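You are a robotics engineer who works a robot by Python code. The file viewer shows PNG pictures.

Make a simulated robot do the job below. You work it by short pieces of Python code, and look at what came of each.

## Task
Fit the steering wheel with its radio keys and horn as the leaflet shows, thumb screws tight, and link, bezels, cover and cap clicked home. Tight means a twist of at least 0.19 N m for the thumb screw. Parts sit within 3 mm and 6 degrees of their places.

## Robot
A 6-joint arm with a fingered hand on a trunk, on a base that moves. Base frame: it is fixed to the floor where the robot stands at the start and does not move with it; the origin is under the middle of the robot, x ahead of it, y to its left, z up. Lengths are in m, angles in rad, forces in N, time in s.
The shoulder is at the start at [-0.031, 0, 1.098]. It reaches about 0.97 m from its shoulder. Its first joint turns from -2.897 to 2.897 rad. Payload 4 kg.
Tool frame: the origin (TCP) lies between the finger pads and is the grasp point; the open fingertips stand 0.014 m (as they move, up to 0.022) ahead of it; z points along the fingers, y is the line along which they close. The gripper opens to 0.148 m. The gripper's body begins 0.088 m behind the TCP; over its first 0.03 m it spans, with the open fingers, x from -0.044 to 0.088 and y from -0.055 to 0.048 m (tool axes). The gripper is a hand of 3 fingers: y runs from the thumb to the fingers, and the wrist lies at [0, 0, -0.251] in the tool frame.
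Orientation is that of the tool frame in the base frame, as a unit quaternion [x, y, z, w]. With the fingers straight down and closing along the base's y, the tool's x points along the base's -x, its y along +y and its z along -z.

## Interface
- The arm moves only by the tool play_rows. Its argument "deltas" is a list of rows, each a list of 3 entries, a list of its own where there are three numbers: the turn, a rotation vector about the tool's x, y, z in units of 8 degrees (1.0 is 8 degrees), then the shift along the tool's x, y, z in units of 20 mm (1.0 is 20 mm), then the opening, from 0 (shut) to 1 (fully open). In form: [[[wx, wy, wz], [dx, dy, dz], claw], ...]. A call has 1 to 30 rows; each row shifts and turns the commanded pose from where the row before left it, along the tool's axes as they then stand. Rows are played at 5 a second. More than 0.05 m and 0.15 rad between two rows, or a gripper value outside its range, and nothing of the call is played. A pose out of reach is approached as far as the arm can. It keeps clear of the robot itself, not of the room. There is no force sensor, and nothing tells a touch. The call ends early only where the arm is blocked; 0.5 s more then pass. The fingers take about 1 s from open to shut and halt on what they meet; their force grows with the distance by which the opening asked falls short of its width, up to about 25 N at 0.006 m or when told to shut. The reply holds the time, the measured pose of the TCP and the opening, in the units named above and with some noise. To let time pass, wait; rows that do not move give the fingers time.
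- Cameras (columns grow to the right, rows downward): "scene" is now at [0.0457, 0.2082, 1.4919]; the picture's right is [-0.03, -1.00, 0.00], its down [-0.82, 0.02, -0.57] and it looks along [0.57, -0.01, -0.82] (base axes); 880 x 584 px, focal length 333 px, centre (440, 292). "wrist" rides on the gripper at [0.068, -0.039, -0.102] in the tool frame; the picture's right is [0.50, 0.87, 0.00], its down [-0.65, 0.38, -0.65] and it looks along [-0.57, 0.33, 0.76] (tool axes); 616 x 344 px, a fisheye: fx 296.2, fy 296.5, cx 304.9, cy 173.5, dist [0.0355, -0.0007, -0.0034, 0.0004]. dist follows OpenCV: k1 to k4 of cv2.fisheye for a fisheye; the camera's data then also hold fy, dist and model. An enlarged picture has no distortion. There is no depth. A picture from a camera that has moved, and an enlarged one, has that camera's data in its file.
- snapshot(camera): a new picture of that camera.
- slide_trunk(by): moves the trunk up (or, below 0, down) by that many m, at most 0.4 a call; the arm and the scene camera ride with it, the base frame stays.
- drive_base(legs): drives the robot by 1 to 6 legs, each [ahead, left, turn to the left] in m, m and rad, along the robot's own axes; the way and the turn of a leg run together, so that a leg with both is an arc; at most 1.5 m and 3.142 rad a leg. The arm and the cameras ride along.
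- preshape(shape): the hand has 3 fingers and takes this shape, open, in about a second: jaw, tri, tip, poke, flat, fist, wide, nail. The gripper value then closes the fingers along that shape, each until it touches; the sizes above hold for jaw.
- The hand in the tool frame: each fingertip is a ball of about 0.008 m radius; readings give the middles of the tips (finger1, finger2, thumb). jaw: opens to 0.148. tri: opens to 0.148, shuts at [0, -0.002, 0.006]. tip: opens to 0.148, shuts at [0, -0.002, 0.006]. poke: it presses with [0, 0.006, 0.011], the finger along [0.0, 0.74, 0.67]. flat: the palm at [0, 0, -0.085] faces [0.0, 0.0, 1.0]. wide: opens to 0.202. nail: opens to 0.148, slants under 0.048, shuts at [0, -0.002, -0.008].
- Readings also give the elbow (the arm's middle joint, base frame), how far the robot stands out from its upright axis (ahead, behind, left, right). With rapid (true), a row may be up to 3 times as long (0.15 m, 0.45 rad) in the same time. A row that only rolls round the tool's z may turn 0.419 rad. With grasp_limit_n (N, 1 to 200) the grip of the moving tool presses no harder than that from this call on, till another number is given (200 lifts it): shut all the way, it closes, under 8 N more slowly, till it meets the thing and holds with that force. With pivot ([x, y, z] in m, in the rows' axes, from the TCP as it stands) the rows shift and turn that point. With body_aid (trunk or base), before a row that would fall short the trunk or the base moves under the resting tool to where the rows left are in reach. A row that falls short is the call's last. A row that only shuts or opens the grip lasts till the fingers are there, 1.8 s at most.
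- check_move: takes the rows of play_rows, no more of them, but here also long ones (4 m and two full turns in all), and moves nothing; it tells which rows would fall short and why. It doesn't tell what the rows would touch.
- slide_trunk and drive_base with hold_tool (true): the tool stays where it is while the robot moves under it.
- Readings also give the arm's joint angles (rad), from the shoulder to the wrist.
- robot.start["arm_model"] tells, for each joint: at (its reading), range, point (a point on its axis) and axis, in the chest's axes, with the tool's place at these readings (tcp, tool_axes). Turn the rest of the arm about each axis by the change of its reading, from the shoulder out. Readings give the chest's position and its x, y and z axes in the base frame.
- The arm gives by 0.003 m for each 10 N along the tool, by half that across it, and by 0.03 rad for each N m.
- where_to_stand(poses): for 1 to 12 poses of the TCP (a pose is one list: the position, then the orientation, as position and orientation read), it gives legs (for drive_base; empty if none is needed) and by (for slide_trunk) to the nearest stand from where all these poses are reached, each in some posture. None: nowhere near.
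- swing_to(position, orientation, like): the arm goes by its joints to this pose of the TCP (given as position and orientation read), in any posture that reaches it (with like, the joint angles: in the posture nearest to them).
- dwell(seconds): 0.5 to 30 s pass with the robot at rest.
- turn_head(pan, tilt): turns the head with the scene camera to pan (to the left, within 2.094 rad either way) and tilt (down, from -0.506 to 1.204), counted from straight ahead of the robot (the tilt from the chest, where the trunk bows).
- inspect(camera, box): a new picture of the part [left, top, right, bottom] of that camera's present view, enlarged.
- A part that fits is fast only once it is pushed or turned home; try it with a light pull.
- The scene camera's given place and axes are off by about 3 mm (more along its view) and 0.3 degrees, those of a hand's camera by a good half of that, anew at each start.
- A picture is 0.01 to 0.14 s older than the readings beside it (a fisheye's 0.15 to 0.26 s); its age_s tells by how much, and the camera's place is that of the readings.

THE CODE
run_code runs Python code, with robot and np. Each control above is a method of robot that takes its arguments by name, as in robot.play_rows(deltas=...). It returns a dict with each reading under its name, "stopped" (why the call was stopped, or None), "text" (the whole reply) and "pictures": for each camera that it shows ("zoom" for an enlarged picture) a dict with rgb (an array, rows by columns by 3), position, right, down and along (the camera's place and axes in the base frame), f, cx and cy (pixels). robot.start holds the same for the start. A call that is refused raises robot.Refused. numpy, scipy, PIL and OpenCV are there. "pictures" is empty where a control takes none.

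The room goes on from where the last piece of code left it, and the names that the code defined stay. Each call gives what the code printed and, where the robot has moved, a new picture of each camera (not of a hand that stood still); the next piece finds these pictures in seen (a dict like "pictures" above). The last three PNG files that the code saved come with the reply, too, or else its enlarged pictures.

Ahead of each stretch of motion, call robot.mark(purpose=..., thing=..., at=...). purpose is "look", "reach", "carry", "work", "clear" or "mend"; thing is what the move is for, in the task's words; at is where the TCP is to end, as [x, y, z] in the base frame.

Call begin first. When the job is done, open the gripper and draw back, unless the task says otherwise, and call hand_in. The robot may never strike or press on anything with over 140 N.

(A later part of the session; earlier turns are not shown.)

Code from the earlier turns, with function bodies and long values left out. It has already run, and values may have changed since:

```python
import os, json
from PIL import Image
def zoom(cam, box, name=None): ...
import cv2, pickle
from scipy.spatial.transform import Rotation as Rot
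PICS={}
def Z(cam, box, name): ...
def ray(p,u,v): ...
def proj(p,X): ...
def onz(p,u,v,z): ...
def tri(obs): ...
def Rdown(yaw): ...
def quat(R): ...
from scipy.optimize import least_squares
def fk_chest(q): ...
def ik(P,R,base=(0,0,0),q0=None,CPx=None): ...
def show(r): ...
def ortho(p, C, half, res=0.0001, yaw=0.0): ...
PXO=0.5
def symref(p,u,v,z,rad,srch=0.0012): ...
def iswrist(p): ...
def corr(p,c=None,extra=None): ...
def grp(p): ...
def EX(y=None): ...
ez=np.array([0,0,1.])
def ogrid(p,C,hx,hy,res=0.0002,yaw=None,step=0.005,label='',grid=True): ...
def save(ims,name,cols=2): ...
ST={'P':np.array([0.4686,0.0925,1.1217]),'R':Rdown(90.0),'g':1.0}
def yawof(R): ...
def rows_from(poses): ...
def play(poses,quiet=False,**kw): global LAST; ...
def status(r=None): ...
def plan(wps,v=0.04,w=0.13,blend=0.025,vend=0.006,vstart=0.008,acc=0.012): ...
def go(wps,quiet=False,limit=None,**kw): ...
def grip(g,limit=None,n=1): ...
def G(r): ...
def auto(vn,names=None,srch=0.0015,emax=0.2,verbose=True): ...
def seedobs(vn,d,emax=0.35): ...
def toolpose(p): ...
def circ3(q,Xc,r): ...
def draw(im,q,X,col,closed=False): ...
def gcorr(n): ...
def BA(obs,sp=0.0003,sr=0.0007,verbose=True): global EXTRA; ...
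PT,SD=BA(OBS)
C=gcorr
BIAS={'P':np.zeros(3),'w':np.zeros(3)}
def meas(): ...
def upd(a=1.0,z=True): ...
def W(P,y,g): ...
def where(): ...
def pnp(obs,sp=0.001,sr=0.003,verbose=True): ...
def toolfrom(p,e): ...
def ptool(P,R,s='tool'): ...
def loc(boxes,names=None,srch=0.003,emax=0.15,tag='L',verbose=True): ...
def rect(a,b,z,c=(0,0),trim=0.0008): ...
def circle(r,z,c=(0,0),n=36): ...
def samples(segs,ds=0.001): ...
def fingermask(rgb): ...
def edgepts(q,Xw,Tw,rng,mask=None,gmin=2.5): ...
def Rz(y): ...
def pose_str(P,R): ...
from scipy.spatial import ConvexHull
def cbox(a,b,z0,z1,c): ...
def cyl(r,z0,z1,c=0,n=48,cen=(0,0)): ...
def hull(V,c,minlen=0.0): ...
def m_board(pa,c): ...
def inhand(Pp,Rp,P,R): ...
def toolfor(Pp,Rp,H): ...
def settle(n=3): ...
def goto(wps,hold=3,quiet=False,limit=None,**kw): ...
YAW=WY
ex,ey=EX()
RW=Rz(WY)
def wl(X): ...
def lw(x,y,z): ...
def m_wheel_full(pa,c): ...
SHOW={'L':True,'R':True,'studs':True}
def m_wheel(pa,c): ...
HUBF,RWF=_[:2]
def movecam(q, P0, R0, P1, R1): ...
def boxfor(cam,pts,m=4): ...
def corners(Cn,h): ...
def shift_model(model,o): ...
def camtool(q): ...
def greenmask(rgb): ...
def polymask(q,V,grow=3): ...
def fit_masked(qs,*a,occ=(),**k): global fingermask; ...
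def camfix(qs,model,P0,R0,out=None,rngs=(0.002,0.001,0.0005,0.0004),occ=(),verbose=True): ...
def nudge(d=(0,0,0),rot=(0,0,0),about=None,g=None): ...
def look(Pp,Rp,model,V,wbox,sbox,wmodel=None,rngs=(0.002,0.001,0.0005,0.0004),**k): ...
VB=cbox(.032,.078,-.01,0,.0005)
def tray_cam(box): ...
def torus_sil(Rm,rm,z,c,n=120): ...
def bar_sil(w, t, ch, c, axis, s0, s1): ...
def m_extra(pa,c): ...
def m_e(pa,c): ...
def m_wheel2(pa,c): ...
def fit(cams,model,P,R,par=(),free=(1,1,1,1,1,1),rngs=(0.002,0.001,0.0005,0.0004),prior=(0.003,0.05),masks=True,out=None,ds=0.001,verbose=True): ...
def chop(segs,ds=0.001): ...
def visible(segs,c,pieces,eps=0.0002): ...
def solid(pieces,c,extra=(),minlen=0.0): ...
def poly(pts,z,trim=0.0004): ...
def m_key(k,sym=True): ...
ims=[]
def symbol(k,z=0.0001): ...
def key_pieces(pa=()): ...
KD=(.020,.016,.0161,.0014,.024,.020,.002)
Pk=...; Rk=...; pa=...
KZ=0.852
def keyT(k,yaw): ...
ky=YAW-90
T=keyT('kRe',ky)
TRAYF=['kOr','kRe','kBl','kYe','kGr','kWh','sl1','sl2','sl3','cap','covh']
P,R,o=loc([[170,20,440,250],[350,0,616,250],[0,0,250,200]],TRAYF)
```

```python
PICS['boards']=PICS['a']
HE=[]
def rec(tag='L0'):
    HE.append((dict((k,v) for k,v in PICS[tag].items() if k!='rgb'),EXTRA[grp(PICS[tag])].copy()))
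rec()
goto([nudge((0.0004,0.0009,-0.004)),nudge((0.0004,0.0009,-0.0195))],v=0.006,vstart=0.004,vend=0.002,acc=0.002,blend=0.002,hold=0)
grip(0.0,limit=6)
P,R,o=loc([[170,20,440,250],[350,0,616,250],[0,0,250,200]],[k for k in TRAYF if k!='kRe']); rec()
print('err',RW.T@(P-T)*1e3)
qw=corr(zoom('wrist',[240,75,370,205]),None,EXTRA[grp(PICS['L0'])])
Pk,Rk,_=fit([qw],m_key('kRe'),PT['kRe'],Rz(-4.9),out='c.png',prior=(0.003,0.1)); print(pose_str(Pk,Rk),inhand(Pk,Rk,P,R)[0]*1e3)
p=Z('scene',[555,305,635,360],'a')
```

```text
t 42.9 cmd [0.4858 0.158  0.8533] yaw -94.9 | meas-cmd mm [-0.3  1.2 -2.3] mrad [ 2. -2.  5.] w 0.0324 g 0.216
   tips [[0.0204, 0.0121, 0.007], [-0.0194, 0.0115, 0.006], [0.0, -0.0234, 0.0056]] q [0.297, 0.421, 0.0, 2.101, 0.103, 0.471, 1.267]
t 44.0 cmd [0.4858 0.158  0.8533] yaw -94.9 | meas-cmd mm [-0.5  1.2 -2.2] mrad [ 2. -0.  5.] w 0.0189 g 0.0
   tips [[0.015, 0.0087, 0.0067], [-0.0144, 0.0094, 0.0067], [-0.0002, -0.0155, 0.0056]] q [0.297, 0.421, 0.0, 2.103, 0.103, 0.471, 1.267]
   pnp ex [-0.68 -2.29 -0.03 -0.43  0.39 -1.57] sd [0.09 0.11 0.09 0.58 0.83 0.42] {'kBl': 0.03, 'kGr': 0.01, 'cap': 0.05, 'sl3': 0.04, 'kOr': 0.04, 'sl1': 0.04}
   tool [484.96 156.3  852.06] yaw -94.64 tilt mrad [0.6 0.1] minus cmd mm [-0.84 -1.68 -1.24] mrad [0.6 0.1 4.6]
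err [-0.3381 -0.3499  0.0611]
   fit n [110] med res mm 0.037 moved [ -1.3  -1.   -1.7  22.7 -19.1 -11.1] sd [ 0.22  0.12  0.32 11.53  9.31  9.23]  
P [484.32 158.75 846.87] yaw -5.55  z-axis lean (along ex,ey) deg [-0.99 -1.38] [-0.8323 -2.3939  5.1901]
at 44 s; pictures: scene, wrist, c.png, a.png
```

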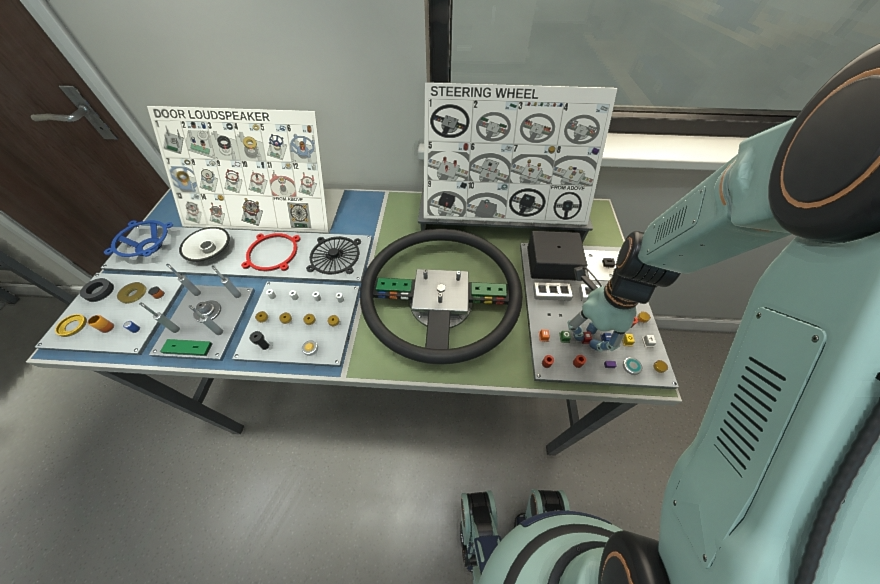

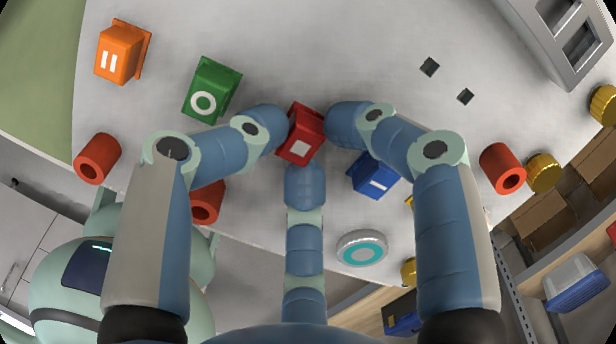

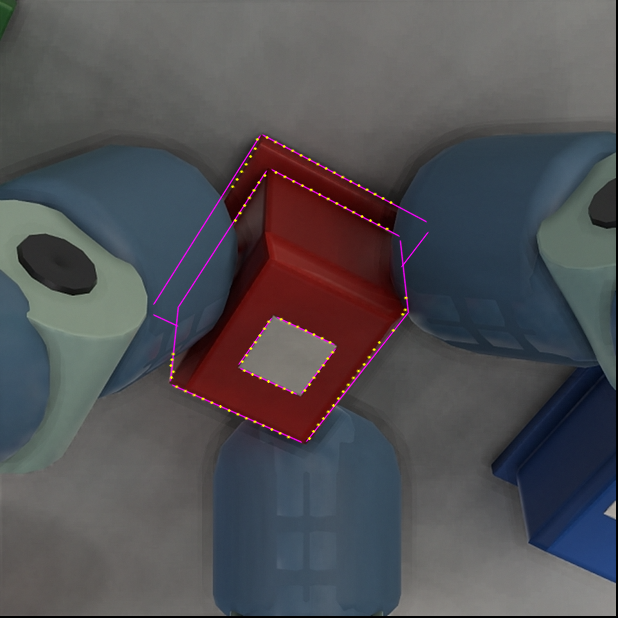

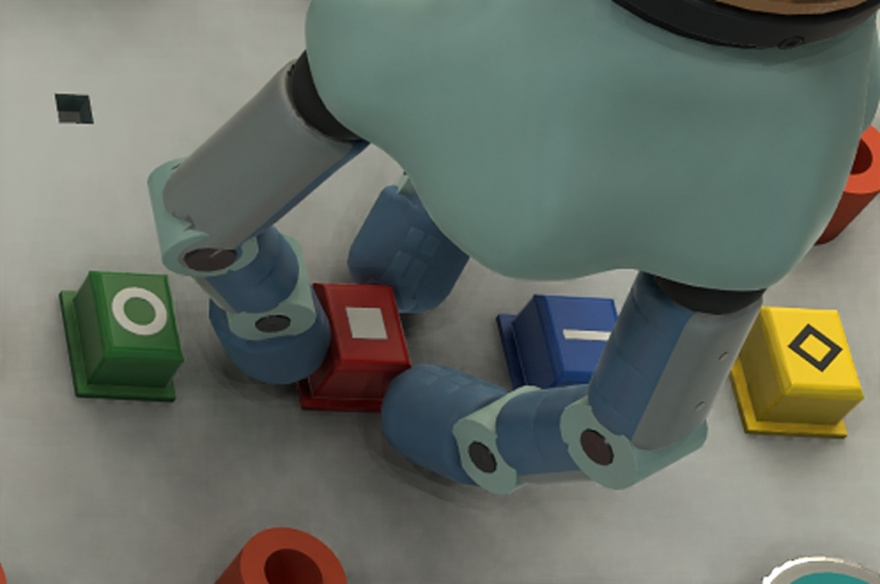

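```python
SHOW['L']=SHOW['R']=False
qs,=camfix([corr(PICS['boards'])],m_wheel2,HUBF,RWF)
BP={}
for s,y in (('L',.107),('R',-.107)):
    Pb,Rb,_=fit([qs],m_board,HUBF+RWF@[0,y,.0101],RWF,free=(1,1,0,0,0,1),rngs=(0.001,0.0005,0.0004)); BP[s]=(Pb,Rb); print(s,pose_str(Pb,Rb),wl(Pb)*1e3)
SLOT={'kBl':('L',.026),'kOr':('L',0),'kWh':('L',-.026),'kGr':('R',.026),'kYe':('R',0),'kRe':('R',-.026)}
def slot(k): s,y=SLOT[k]; return BP[s][0]+BP[s][1]@[0,y,0]
H=inhand(PT['kRe']+[-0.0003,-0.0003,0],Rz(-4.95),P,R); print(H[0])
k='kRe'
Pt,Rt=toolfor(slot(k)+[0,0,0.0161+0.013],BP['R'][1],H); Rt=Rdown(yawof(Rt))
BIAS['P']=np.array([-0.0003,-0.0012,-0.001]); BIAS['w']=np.array([0,0,0.002])
robot.mark(purpose='carry',thing='red key',at=(Pt-[0,0,0.013]).tolist())
ps=plan([nudge((0,0,0.02)),W([0.49,0.17,0.945],Rt,0),W([Pt[0]-0.002,Pt[1]-0.003,0.945],Rt,0),W(Pt,Rt,0)],vstart=0.003,blend=0.025,vend=0.003,acc=0.007)
play(ps+[ps[-1]]*3)
p=Z('wrist',[200,30,410,220],'b')
p=Z('scene',[450,255,540,315],'a')
```

```text
fit n [575] med res mm 0.064 moved [ 0.2  0.7 -0.  -0.5 -0.  -0. ] sd [0.19 0.24 0.2  0.27 0.33 0.23]  
   fit n [270] med res mm 0.084 moved [-0.3 -0.2  0.   0.   0.  -0. ] sd [0.03 0.03 1.49]  
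L P [607.84 579.81 883.67] yaw -4.84  z-axis lean (along ex,ey) deg [ 0.2  -0.14] [ -0.4238 106.7059  10.3768]
   fit n [289] med res mm 0.039 moved [-0.5 -0.2  0.   0.   0.   1.3] sd [0.02 0.05 1.04]  
R P [589.68 366.59 883.14] yaw -4.76  z-axis lean (along ex,ey) deg [ 0.2  -0.14] [  -0.3054 -107.2839    9.8448]
[ 0.0001 -0.0031  0.0035]
t 47.5 cmd [0.5875 0.3388 0.9167] yaw -94.6 | meas-cmd mm [ 1.1  0.9 -1.5] mrad [ 2. -0. -0.] w 0.0199 g 0.0
   tips [[0.0146, 0.0096, 0.0051], [-0.0141, 0.009, 0.0053], [-0.0003, -0.0157, 0.0048]] q [-0.119, 0.445, 0.0, 1.768, -0.024, 0.775, 1.785]
at 48 s; pictures: scene, wrist, b.png, a.png
```

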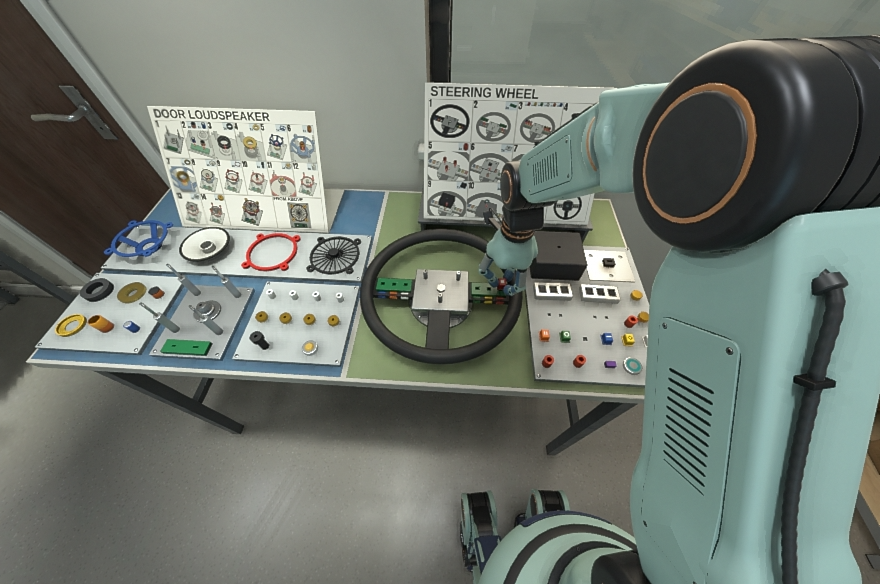

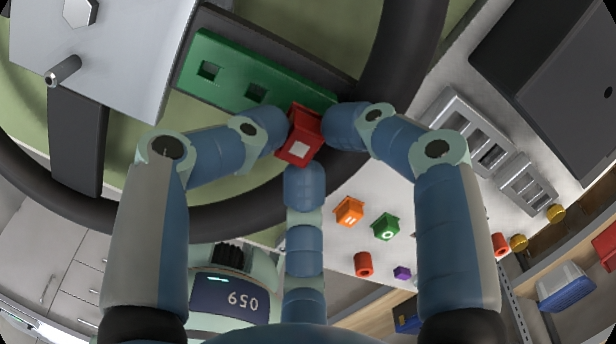

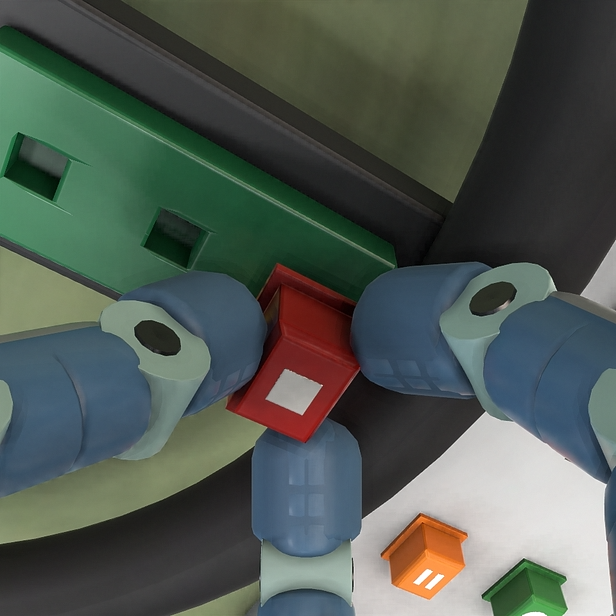

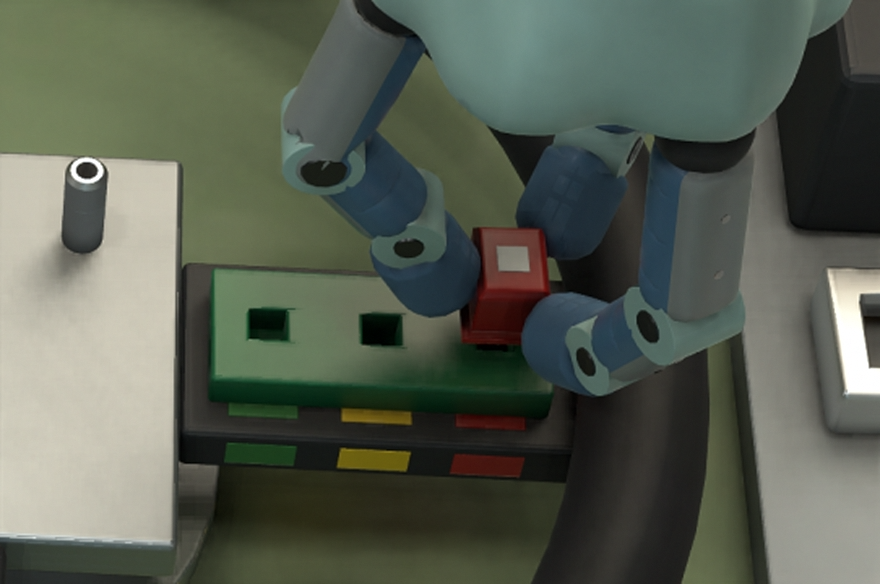

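```python
PLACED={}   # name -> (P,R,model)
def tf_model(model,Pp,Rp):
    Pl=RWF.T@(Pp-HUBF); Rl=RWF.T@Rp
    return lambda c:[(Rl@np.array(a)+Pl,Rl@np.array(b)+Pl) for a,b in model((),Rl.T@(c-Pl))]
def world_model(items,wheel=True,hide=()):
    fs=[tf_model(m,Pp,Rp) for Pp,Rp,m in items]; hs=[(V-HUBF)@RWF for V in hide]
    def f(pa,c):
        S=(m_wheel2((),c) if wheel else [])+sum((g(c) for g in fs),[])
        return visible(chop(S,0.0012),c,hs) if hs else S
    return f
def look2(Pp,Rp,model,V,wbox,sbox,wm,wbox2=None,rngs=(0.002,0.001,0.0005,0.0004),outs=False,**k):
    occ=[V@Rp.T+Pp]
    qs_=[corr(zoom('wrist',b)) for b in ([wbox]+([wbox2] if wbox2 else []))]
    qs_=camfix(qs_[:1],wm,HUBF,RWF,occ=occ,out='a.png' if outs else None,rngs=(0.003,0.002,0.001,0.0005,0.0004))+qs_[1:]; qw=qs_[0]; P,R=camtool(qw); ptool(P,R)
    if wbox2:
        q2=dict(qs_[1]); q2.update({k_:qw[k_] for k_ in ('position','right','down','along')}); qw=q2
    qs,=camfix([corr(zoom('scene',sbox))],wm,HUBF,RWF,occ=occ,out='b.png' if outs else None)
    Pp,Rp,_=fit([qw,qs],model,Pp,Rp,rngs=rngs,out='c.png',prior=(0.005,0.1),**k); print('   part',pose_str(Pp,Rp),'wheel frame',(wl(Pp)*1e3).round(2))
    return Pp,Rp,P,R,qw,qs
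def keyworld():
    items=[(BP[s][0],BP[s][1],m_board) for s in 'LR']+[v for v in PLACED.values()]
    hide=[V@Rp.T+Pp for Pp,Rp,m in PLACED.values() for V in key_pieces()]
    return world_model(items,hide=hide)
def keylook(k,h,sbox,outs=False):
    Pk,Rk,P,R,qw,qs=look2(slot(k)+[0,0,0.0161+h],BP[SLOT[k][0]][1],m_key(k),np.vstack(key_pieces()),[120,0,490,260],sbox,keyworld(),wbox2=[240,75,370,205],outs=outs,rngs=(0.003,0.002,0.001,0.0005,0.0004))
    tip=Pk+Rk@[0,0,-0.022]; e=RW.T@(tip-slot(k)); dy=np.degrees(np.arctan2(Rk[1,0],Rk[0,0])-np.arctan2(BP[SLOT[k][0]][1][1,0],BP[SLOT[k][0]][1][0,0]))
    print('   stem off mm',(e[:2]*1e3).round(2),'base height',round((Pk[2]-0.0161-slot(k)[2])*1e3,2),'dyaw %.2f'%dy,'in hand',(inhand(Pk,Rk,P,R)[0]*1e3).round(2))
    return Pk,Rk,e,dy,Pk[2]-0.0161-slot(k)[2]
SBR=[430,248,560,334]; SBL=[335,246,465,332]
Pk,Rk,e,dy,h=keylook('kRe',0.013,SBR,True)
```

```text
fit n [283] med res mm 0.064 moved [-0.2  2.3 -1.6  0.4 -0.8 -1.1] sd [0.11 0.17 0.1  1.02 0.8  0.7 ]  
   tool [587.37 338.25 916.05] yaw -94.49 tilt mrad [-0.7 -1.4] minus cmd mm [-0.15 -0.52 -0.64] mrad [-0.7 -1.4  1.2]
   fit n [428] med res mm 0.058 moved [ 0.3  0.2 -0.2  0.  -0.2  0.2] sd [0.26 0.28 0.27 0.41 0.38 0.37]  
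   fit n [97, 88] med res mm 0.085 moved [ -0.2   0.6   0.4 -14.2 -12.   45.5] sd [0.07 0.06 0.06 6.96 8.7  6.35]  
   part P [587.28 341.25 912.58] yaw -2.15  z-axis lean (along ex,ey) deg [-0.57  0.6 ] wheel frame [  -0.54 -132.74   39.29]
   stem off mm [-0.08  0.32] base height 13.41 dyaw 2.61 in hand [-0.33 -2.99  3.47]
at 48 s; pictures: a.png, b.png, c.png
```

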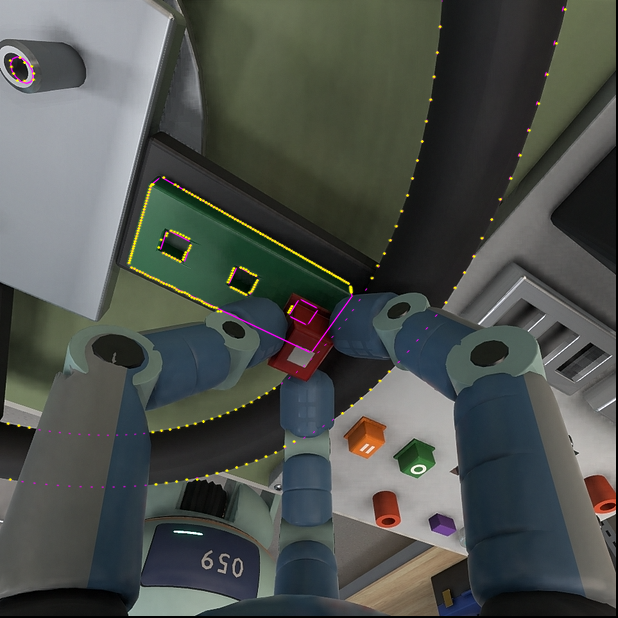

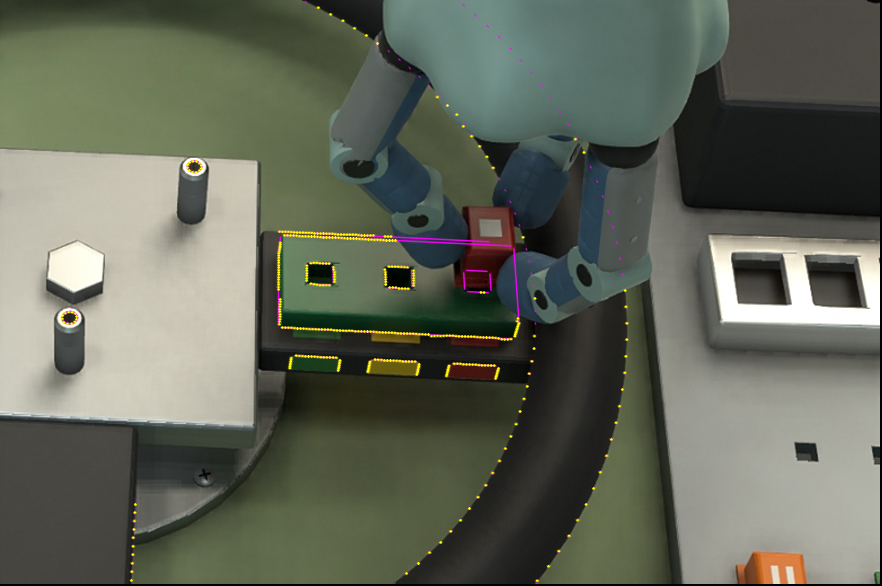

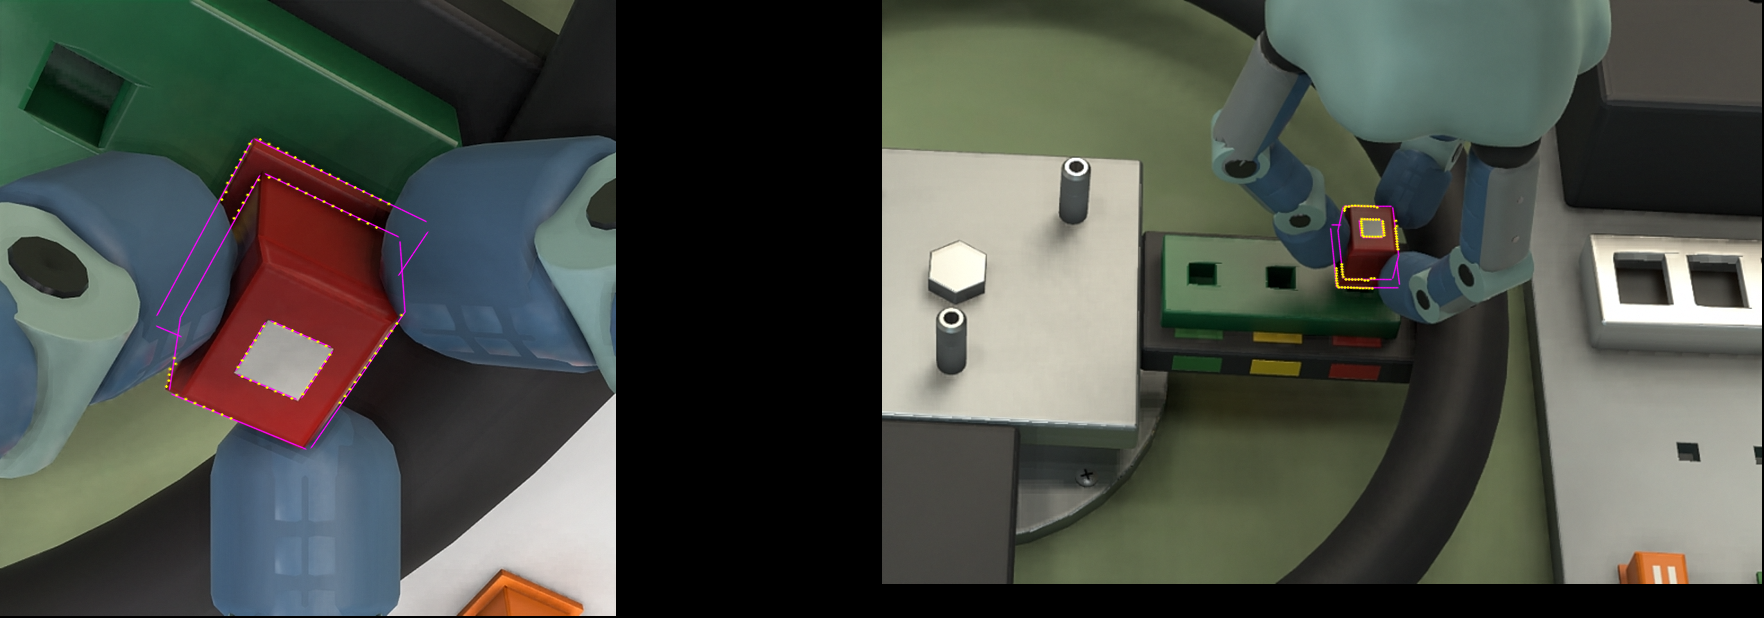

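```python
def keydown(Pk,e,dy,dz,hold=3,v=0.0025):
    a=nudge((-e[0],-e[1],-0.0012),(0,0,-dy),about=Pk); b=nudge((-e[0],-e[1],-dz),(0,0,-dy),about=Pk)
    ps=[a]; n=max(1,int(np.ceil((dz-0.0012)/v)))
    ps+=[(a[0]+(b[0]-a[0])*(i+1)/n,b[1],b[2]) for i in range(n)]
    play(ps+[ps[-1]]*hold)
keydown(Pk,e,dy,0.0085)
Pk,Rk,e,dy,h=keylook('kRe',0.005,SBR)
```

```text
t 49.0 cmd [0.5874 0.3384 0.9082] yaw -97.2 | meas-cmd mm [-0.5  0.6 -2.1] mrad [-0. -4. -3.] w 0.0199 g 0.0
   tips [[0.0146, 0.0096, 0.0051], [-0.0145, 0.0089, 0.0047], [-0.0003, -0.0157, 0.0048]] q [-0.117, 0.459, 0.0, 1.773, -0.024, 0.754, 1.833]
   fit n [248] med res mm 0.086 moved [-0.2  2.5 -0.8  0.5 -0.8 -1.3] sd [0.11 0.16 0.11 1.03 0.85 0.79]  
   tool [587.2  337.37 906.99] yaw -97.22 tilt mrad [ 1.3 -1.9] minus cmd mm [-0.25 -1.06 -1.19] mrad [ 1.3 -1.9 -0.9]
   fit n [420] med res mm 0.065 moved [ 0.3  0.2 -0.2  0.1 -0.2  0.1] sd [0.26 0.28 0.28 0.42 0.38 0.39]  
   fit n [98, 92] med res mm 0.101 moved [-0.2 -0.1 -0.7 -4.7 -5.4 -9.3] sd [0.07 0.07 0.06 6.46 8.91 6.12]  
   part P [587.31 340.56 903.5 ] yaw -5.29  z-axis lean (along ex,ey) deg [-0.13  0.1 ] wheel frame [  -0.45 -133.42   30.21]
   stem off mm [-0.15 -0.17] base height 4.33 dyaw -0.53 in hand [-0.3  -3.17  3.5 ]
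at 49 s; pictures: scene, wrist, c.png
```

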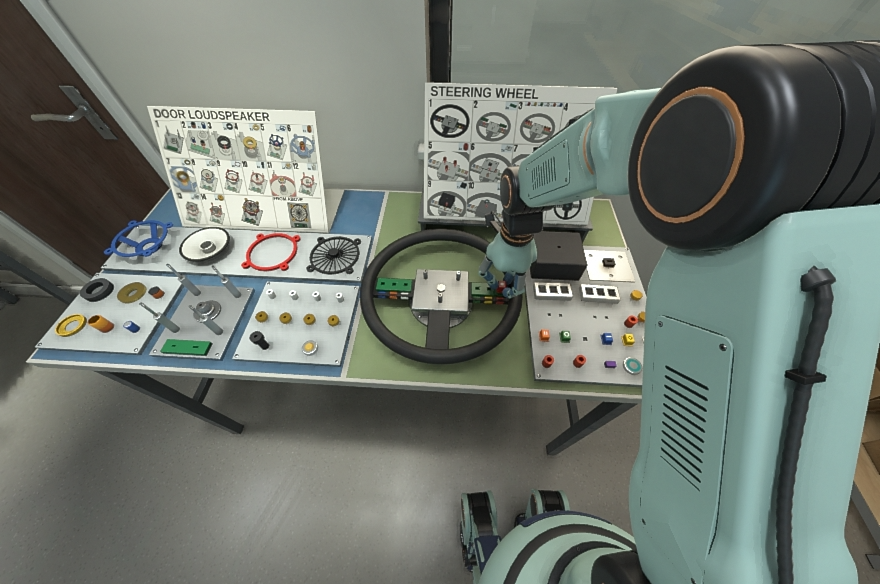

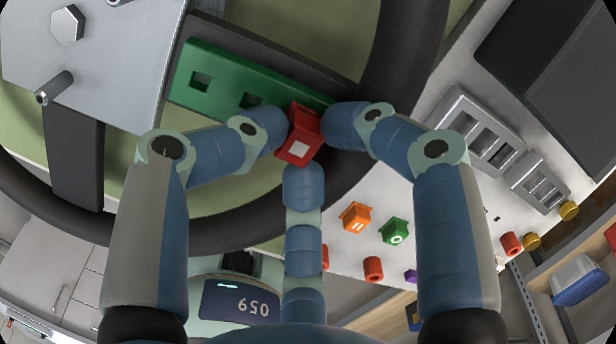

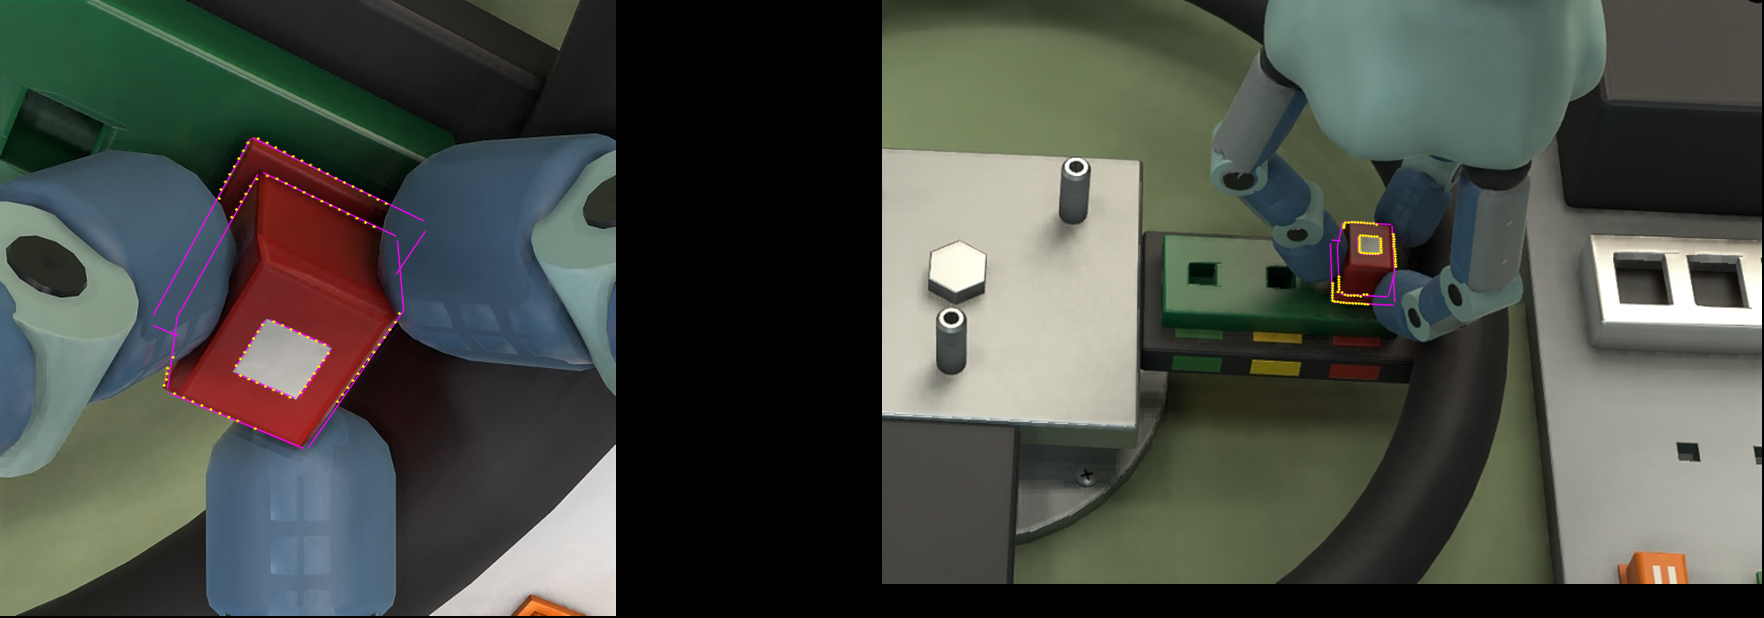

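```python
def keyseat(h):
    goto([nudge((0,0,-h-0.0003))],v=0.0025,vstart=0.0025,vend=0.002,hold=1,quiet=True)
NAMES={'kRe':'red key','kYe':'yellow key','kGr':'green key','kWh':'white key','kOr':'orange key','kBl':'blue key'}
def keyrelease(k):
    robot.mark(purpose='clear',thing=NAMES[k],at=(ST['P']+[0,0,0.04]).tolist())
    play([(ST['P'],ST['R'],G(0.0215))],quiet=True)
    PLACED[k]=(slot(k)+[0,0,0.0161],BP[SLOT[k][0]][1],m_key(k))
    if k in TRAYF: TRAYF.remove(k)
WBOX=[[170,20,440,250],[350,0,616,250],[0,0,250,200]]
def keyhover(k,yaw,bias):
    global T
    T=keyT(k,yaw); BIAS['P']=np.array(bias); BIAS['w']=np.zeros(3)
    robot.mark(purpose='reach',thing=NAMES[k],at=T.tolist())
    d=ST['P']-T; d[2]=0; d/=np.linalg.norm(d)
    goto([nudge((0,0,0.042),g=G(0.0225)),W(np.r_[(T+0.02*d)[:2],0.935],yaw,G(0.024)),W(T+[0,0,0.02],yaw,G(0.024))],vstart=0.004,blend=0.028)
    P,R,o=loc(WBOX,TRAYF); rec(); e=RW.T@(P-T); print('err',e*1e3); return e
def checkplaced(ks,box=[360,255,520,335]):
    q=corr(Z('scene',box,'a')); qs,=camfix([q],keyworld(),HUBF,RWF,verbose=False)
    for k in ks:
        Pk,Rk,_=fit([qs],m_key(k),PLACED[k][0],PLACED[k][1],free=(0,1,1,0,0,1),rngs=(0.002,0.001,0.0005),verbose=False); print(k,'offset y,z mm',(RW.T@(Pk-PLACED[k][0])*1e3)[1:].round(2),pose_str(Pk,Rk))
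keyseat(h); keyrelease('kRe')
e=keyhover('kYe',YAW-90,[-0.0005,-0.0016,-0.0014])
checkplaced(['kRe'])
```

```text
t 54.4 cmd [0.478  0.0685 0.8734] yaw -94.9 | meas-cmd mm [ 0.2 -1.6 -2.8] mrad [ 2. -0.  1.] w 0.0324 g 0.216
   tips [[0.0201, 0.0112, 0.0055], [-0.0211, 0.012, 0.0058], [-0.0003, -0.0237, 0.0049]] q [0.501, 0.433, 0.0, 2.002, 0.14, 0.576, 1.04]
   pnp ex [-1.21 -2.24  0.1  -1.86 -0.38 -1.44] sd [0.08 0.08 0.06 0.39 0.54 0.27] {'kBl': 0.02, 'kYe': 0.04, 'kWh': 0.05, 'cap': 0.01, 'kOr': 0.01, 'kGr': 0.05, 'sl1': 0.02, 'sl2': 0.03}
   tool [477.27  65.2  872.32] yaw -94.75 tilt mrad [1.7 1. ] minus cmd mm [-0.69 -3.28 -1.08] mrad [1.7 1.  2.6]
err [-0.0448 -1.6896 20.3154]
kRe offset y,z mm [-0.4  -0.22] P [587.52 340.28 898.96] yaw -6.59  z-axis lean (along ex,ey) deg [ 0.19 -0.15]
at 54 s; pictures: scene, wrist, a.png
```

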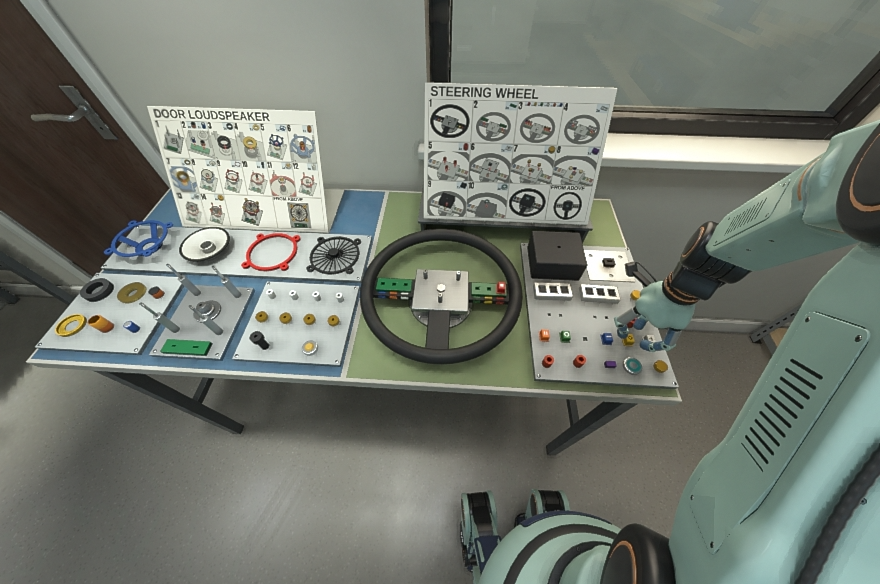

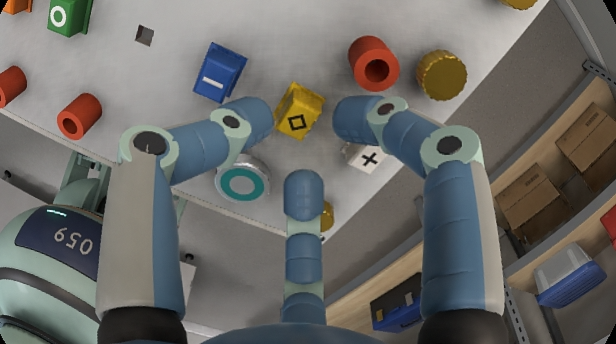

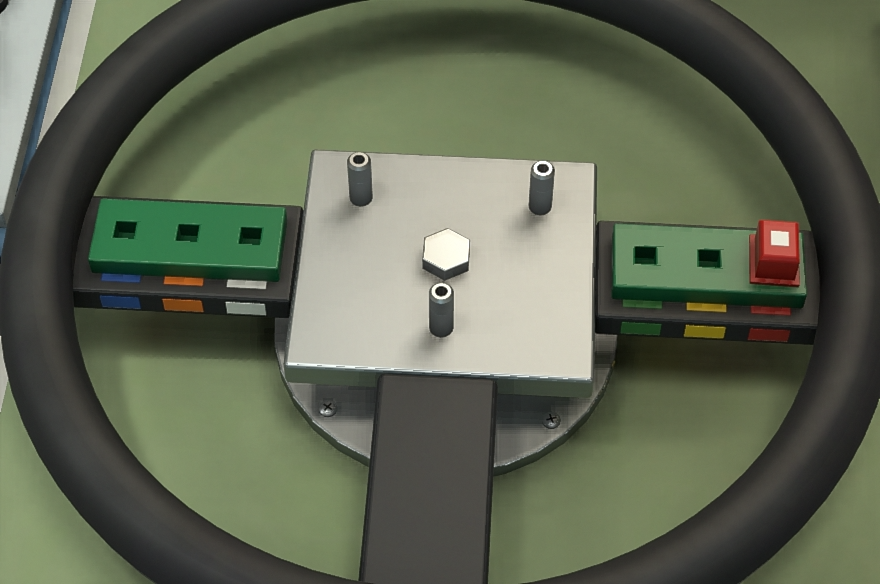

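```python
def fingerplane(p,u,v,off=0.0095,ang=30):
    q=corr(p); Pt_,Rt_=camtool(q); o,d=ray(q,u,v); o=Rt_.T@(o-Pt_); d=Rt_.T@d
    a=np.radians(ang); er=np.array([np.cos(a),np.sin(a),0]); n=np.array([np.sin(a),-np.cos(a),0]); n*=np.sign(n@o)
    X=o+d*(off-n@o)/(n@d); return np.array([X@er,X[2]])*1e3
pw=seen['wrist']
print('r=24 distal joint',fingerplane(pw,387,108),'middle joint',fingerplane(pw,449,145),'| thumb',fingerplane(pw,231,122,ang=-90),fingerplane(pw,150,145,ang=-90))
print('r=36',fingerplane(pw,415,99),fingerplane(pw,477,141)); print('r=17',fingerplane(pw,374,116),fingerplane(pw,436,149)); print('r=82',fingerplane(pw,487,76),fingerplane(pw,507,139))
# picture of finger 1 drawn into its own plane
q=corr(zoom('wrist',[310,50,520,240])); Pt_,Rt_=camtool(q); er=np.array([.866,.5,0])
rr=np.arange(0,0.08,0.0001); zz=np.arange(-0.04,0.025,0.0001)
X=(rr[None,:,None]*er+zz[:,None,None]*ez)@Rt_.T+Pt_
uv=proj(q,X.reshape(-1,3)).reshape(len(zz),len(rr),2).astype(np.float32)-PXO
im=cv2.remap(q['rgb'],uv[...,0],uv[...,1],cv2.INTER_LINEAR); im[::100]=(0,255,255); im[:,::100]=(0,255,255)
Image.fromarray(im).save('b.png')
print(RW.T@(PT['sl3']-PT['kYe'])*1e3, RW.T@(PT['sl3']-PT['kWh'])*1e3)
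p=Z('scene',[590,290,690,360],'a')
```

```text
r=24 distal joint [39.528  -7.0611] middle joint [ 51.3982 -38.2485] | thumb [ 35.6086 -13.9954] [ 54.6334 -40.4741]
r=36 [50.1054 -9.2451] [ 58.8487 -41.2393]
r=17 [33.9812 -8.3964] [ 47.5579 -37.648 ]
r=82 [ 76.8832 -14.1849] [ 66.2523 -45.1351]
[ 43.4455 -14.7353   5.7962] [43.5032 30.2761  5.7535]
at 54 s; pictures: b.png, a.png
```

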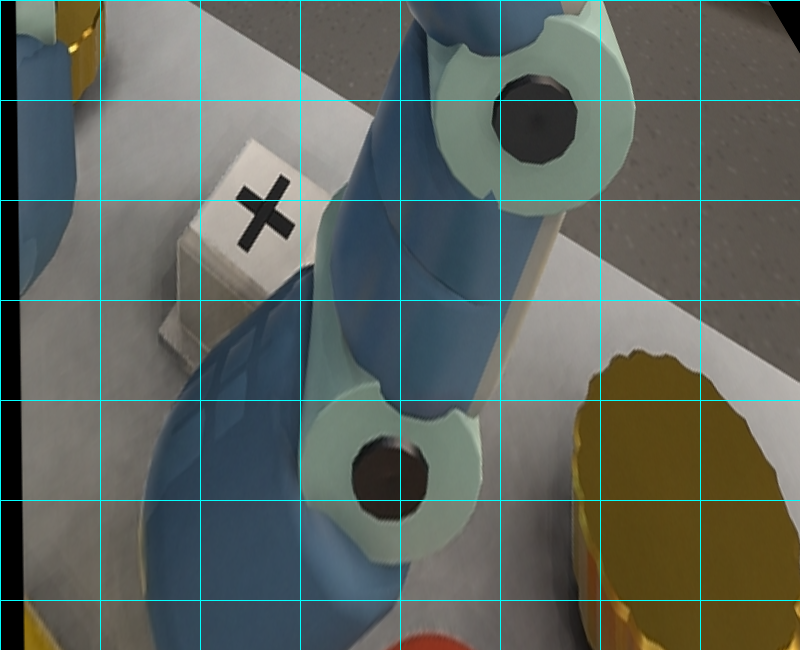

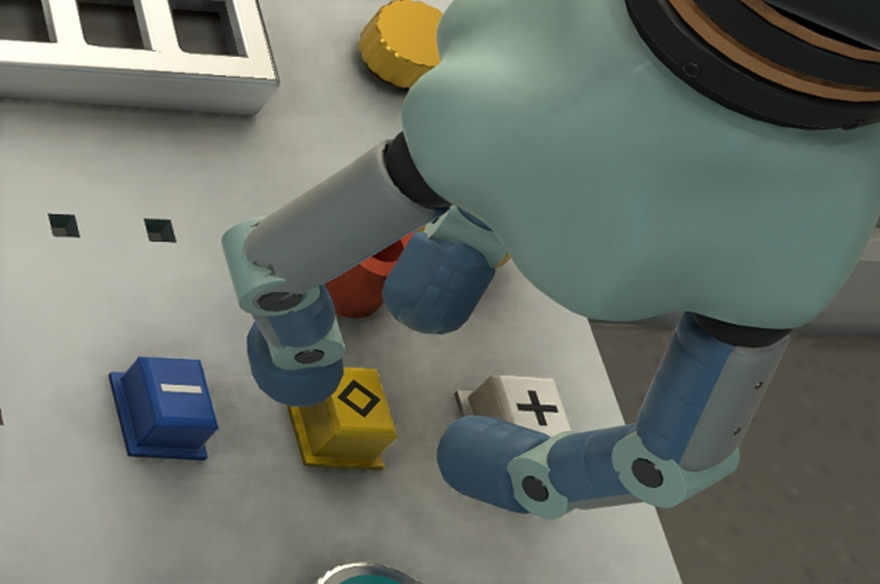

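```python
P,R,o=loc(WBOX,TRAYF)
qw=corr(zoom('wrist',[205,75,405,235]),None,EXTRA[grp(PICS['L0'])])
qs0=tray_cam([525,275,690,385]); qs=corr(zoom('scene',[600,305,680,358]),None,None); qs.update({k:qs0[k] for k in ('position','right','down','along')})
def sph(n=300):
    i=np.arange(n)+.5; ph=np.arccos(1-2*i/n); th=np.pi*(1+5**.5)*i; return np.stack([np.cos(th)*np.sin(ph),np.sin(th)*np.sin(ph),np.cos(ph)],1)
def capsil(A,B,rho,c,back=0.008):
    # outline of a capsule's free end A (tip) and of its sides for a length 'back'
    u=(B-A)/np.linalg.norm(B-A); d=A-c; L=np.linalg.norm(d); d/=L; n=np.cross(d,u); n/=np.linalg.norm(n); m=np.cross(n,d); m*=-np.sign(m@u)
    t=np.linspace(-np.pi/2,np.pi/2,31); Pp=A+rho*(np.cos(t)[:,None]*m+np.sin(t)[:,None]*n)
    S=list(zip(Pp[:-1],Pp[1:]))
    for s in (-1,1): S+=[(A+s*rho*n+u*x,A+s*rho*n+u*(x+.001)) for x in np.arange(0,back,.001)]
    return S
def m_fing(pa,c):
    r1,r2,r3,z,rho,sl=pa; S=[]
    for a,r in ((30,r1),(150,r2),(270,r3)):
        er=np.array([np.cos(np.radians(a)),np.sin(np.radians(a)),0]); A=er*r+ez*z; S+=capsil(A,A+er*np.sin(sl*20)-ez*np.cos(sl*20),rho,c)
    return S
Pf,Rf,pa=fit([qw,qs],m_fing,P,R,par=(.025,.025,.025,.006,.010,0.035),free=(0,0,0,0,0,0),masks=False,rngs=(0.003,0.002,0.001,0.0007),out='c.png'); print('slant',np.degrees(pa[-1]*20))
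```

```text
pnp ex [-1.21 -2.23  0.09 -1.86 -0.36 -1.43] sd [0.08 0.08 0.06 0.39 0.53 0.27] {'kBl': 0.03, 'kYe': 0.04, 'kWh': 0.05, 'cap': 0.02, 'kOr': 0.01, 'kGr': 0.05, 'sl1': 0.02, 'sl2': 0.03}
   tool [477.27  65.2  872.31] yaw -94.75 tilt mrad [1.7 1.1] minus cmd mm [-0.69 -3.28 -1.09] mrad [1.7 1.  2.6]
   pnp ex [-0.11 -0.12  0.01 -0.2   0.19 -0.28] sd [0.35 0.28 0.35 0.43 0.51 0.31] {'kOr': 0.0, 'kBl': 0.05, 'kYe': 0.03, 'kGr': 0.03, 'kWh': 0.01, 'sl1': 0.01, 'sl2': 0.02}
   fit n [76, 105] med res mm 0.249 moved [0. 0. 0. 0. 0. 0.] sd [0.12 0.11 0.08 0.13 0.05 0.87] par [27.03 26.33 27.06  9.01 10.28 24.11]
slant 27.624200143198923
at 54 s; pictures: c.png
```

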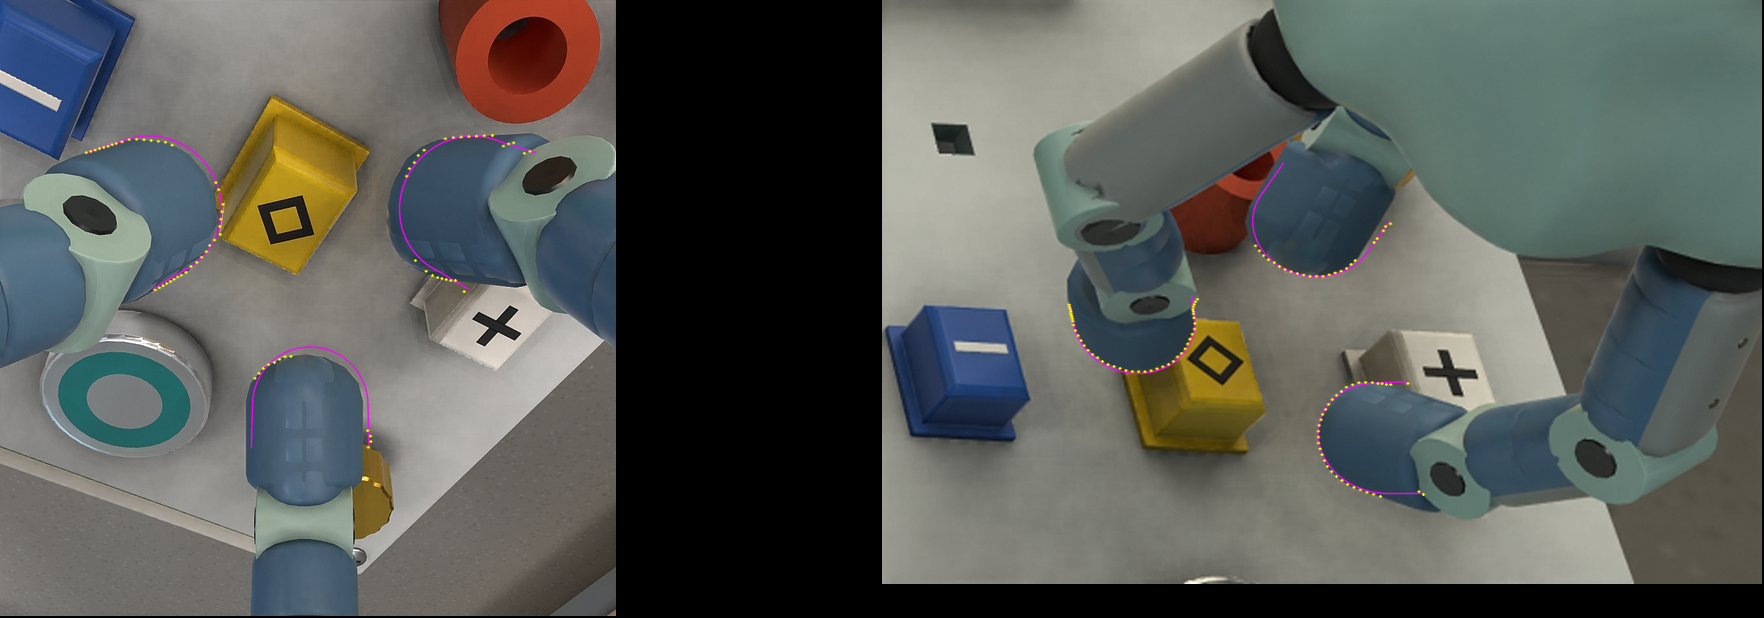

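```python
def m_fing2(pa,c): return m_fing((pa[0],pa[0],pa[0],*pa[1:]),c)
Pf,Rf,pa=fit([qw,qs],m_fing2,P,R,par=(.0262,.007,.0103,0.03),free=(1,1,0,0,0,1),masks=False,rngs=(0.003,0.002,0.0015,0.001),out='c.png'); print('slant',np.degrees(pa[-1]*20)); print(R.T@(Pf-P)*1e3)
```

```text
fit n [131, 126] med res mm 0.167 moved [-0.1  1.2  0.   0.   0.   6.6] sd [0.06 0.06 1.89 0.08 0.14 0.05 1.01] par [26.55  7.68 10.35 24.75]
slant 28.361688072948418
[-0.1584 -1.2352  0.0021]
at 54 s; pictures: c.png
```

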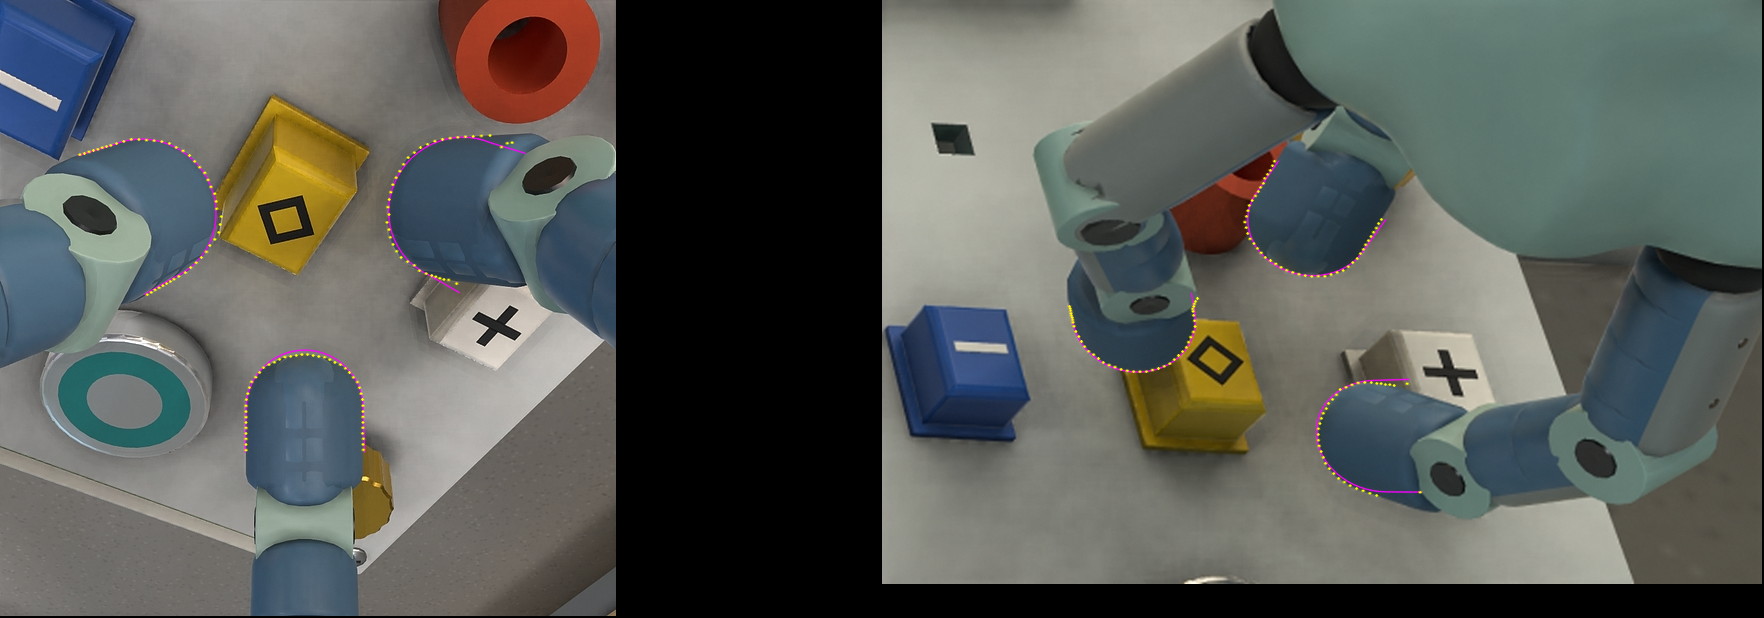

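```python
FO=np.array([-0.00016,-0.00124,0])   # fingers' centre in the measured tool frame
Pc=P+R@FO
tgt=np.r_[(PT['kYe']-ey*0.0026)[:2],0.8527]
d=RW.T@(tgt-Pc); print(d*1e3)
g=G(0.0206)
a=nudge((d[0]-0.0002,d[1],-0.002),(0,0,-5),g=g); b=nudge((d[0]-0.0002,d[1],-0.005),(0,0,-9),g=g); c=nudge((d[0]-0.0002,d[1],d[2]),(0,0,-9),g=g)
ps=[a,b]+[(b[0]+(c[0]-b[0])*u,c[1],g) for u in (0.25,0.5,0.72,0.88,1,1,1)]
play(ps)
P,R,o=loc(WBOX,[k for k in TRAYF if k not in('kYe','sl3')]); rec(); print('err',RW.T@(P+R@FO-tgt)*1e3)
p=Z('wrist',[225,30,445,220],'b'); p=Z('scene',[600,305,680,358],'a')
```

```text
[  0.2085   0.9485 -19.6167]
t 56.3 cmd [0.4781 0.0694 0.8538] yaw -103.9 | meas-cmd mm [ 1.  -0.2 -0.3] mrad [ 2. -0.  6.] w 0.0254 g 0.17
   tips [[0.0172, 0.0111, 0.0069], [-0.0181, 0.01, 0.0057], [0.0004, -0.0209, 0.0058]] q [0.494, 0.473, 0.0, 2.005, 0.148, 0.531, 1.192]
   pnp ex [-0.33 -2.34 -0.4  -1.58  0.63 -0.81] sd [0.19 0.48 0.29 1.86 1.92 1.82] {'kWh': 0.07, 'cap': 0.04, 'sl2': 0.02}
   tool [477.6   66.87 852.8 ] yaw -103.65 tilt mrad [1.5 0.4] minus cmd mm [-0.46 -2.55 -0.98] mrad [1.5 0.4 4.4]
err [0.1649 0.751  0.1039]
at 56 s; pictures: scene, wrist, b.png, a.png
```

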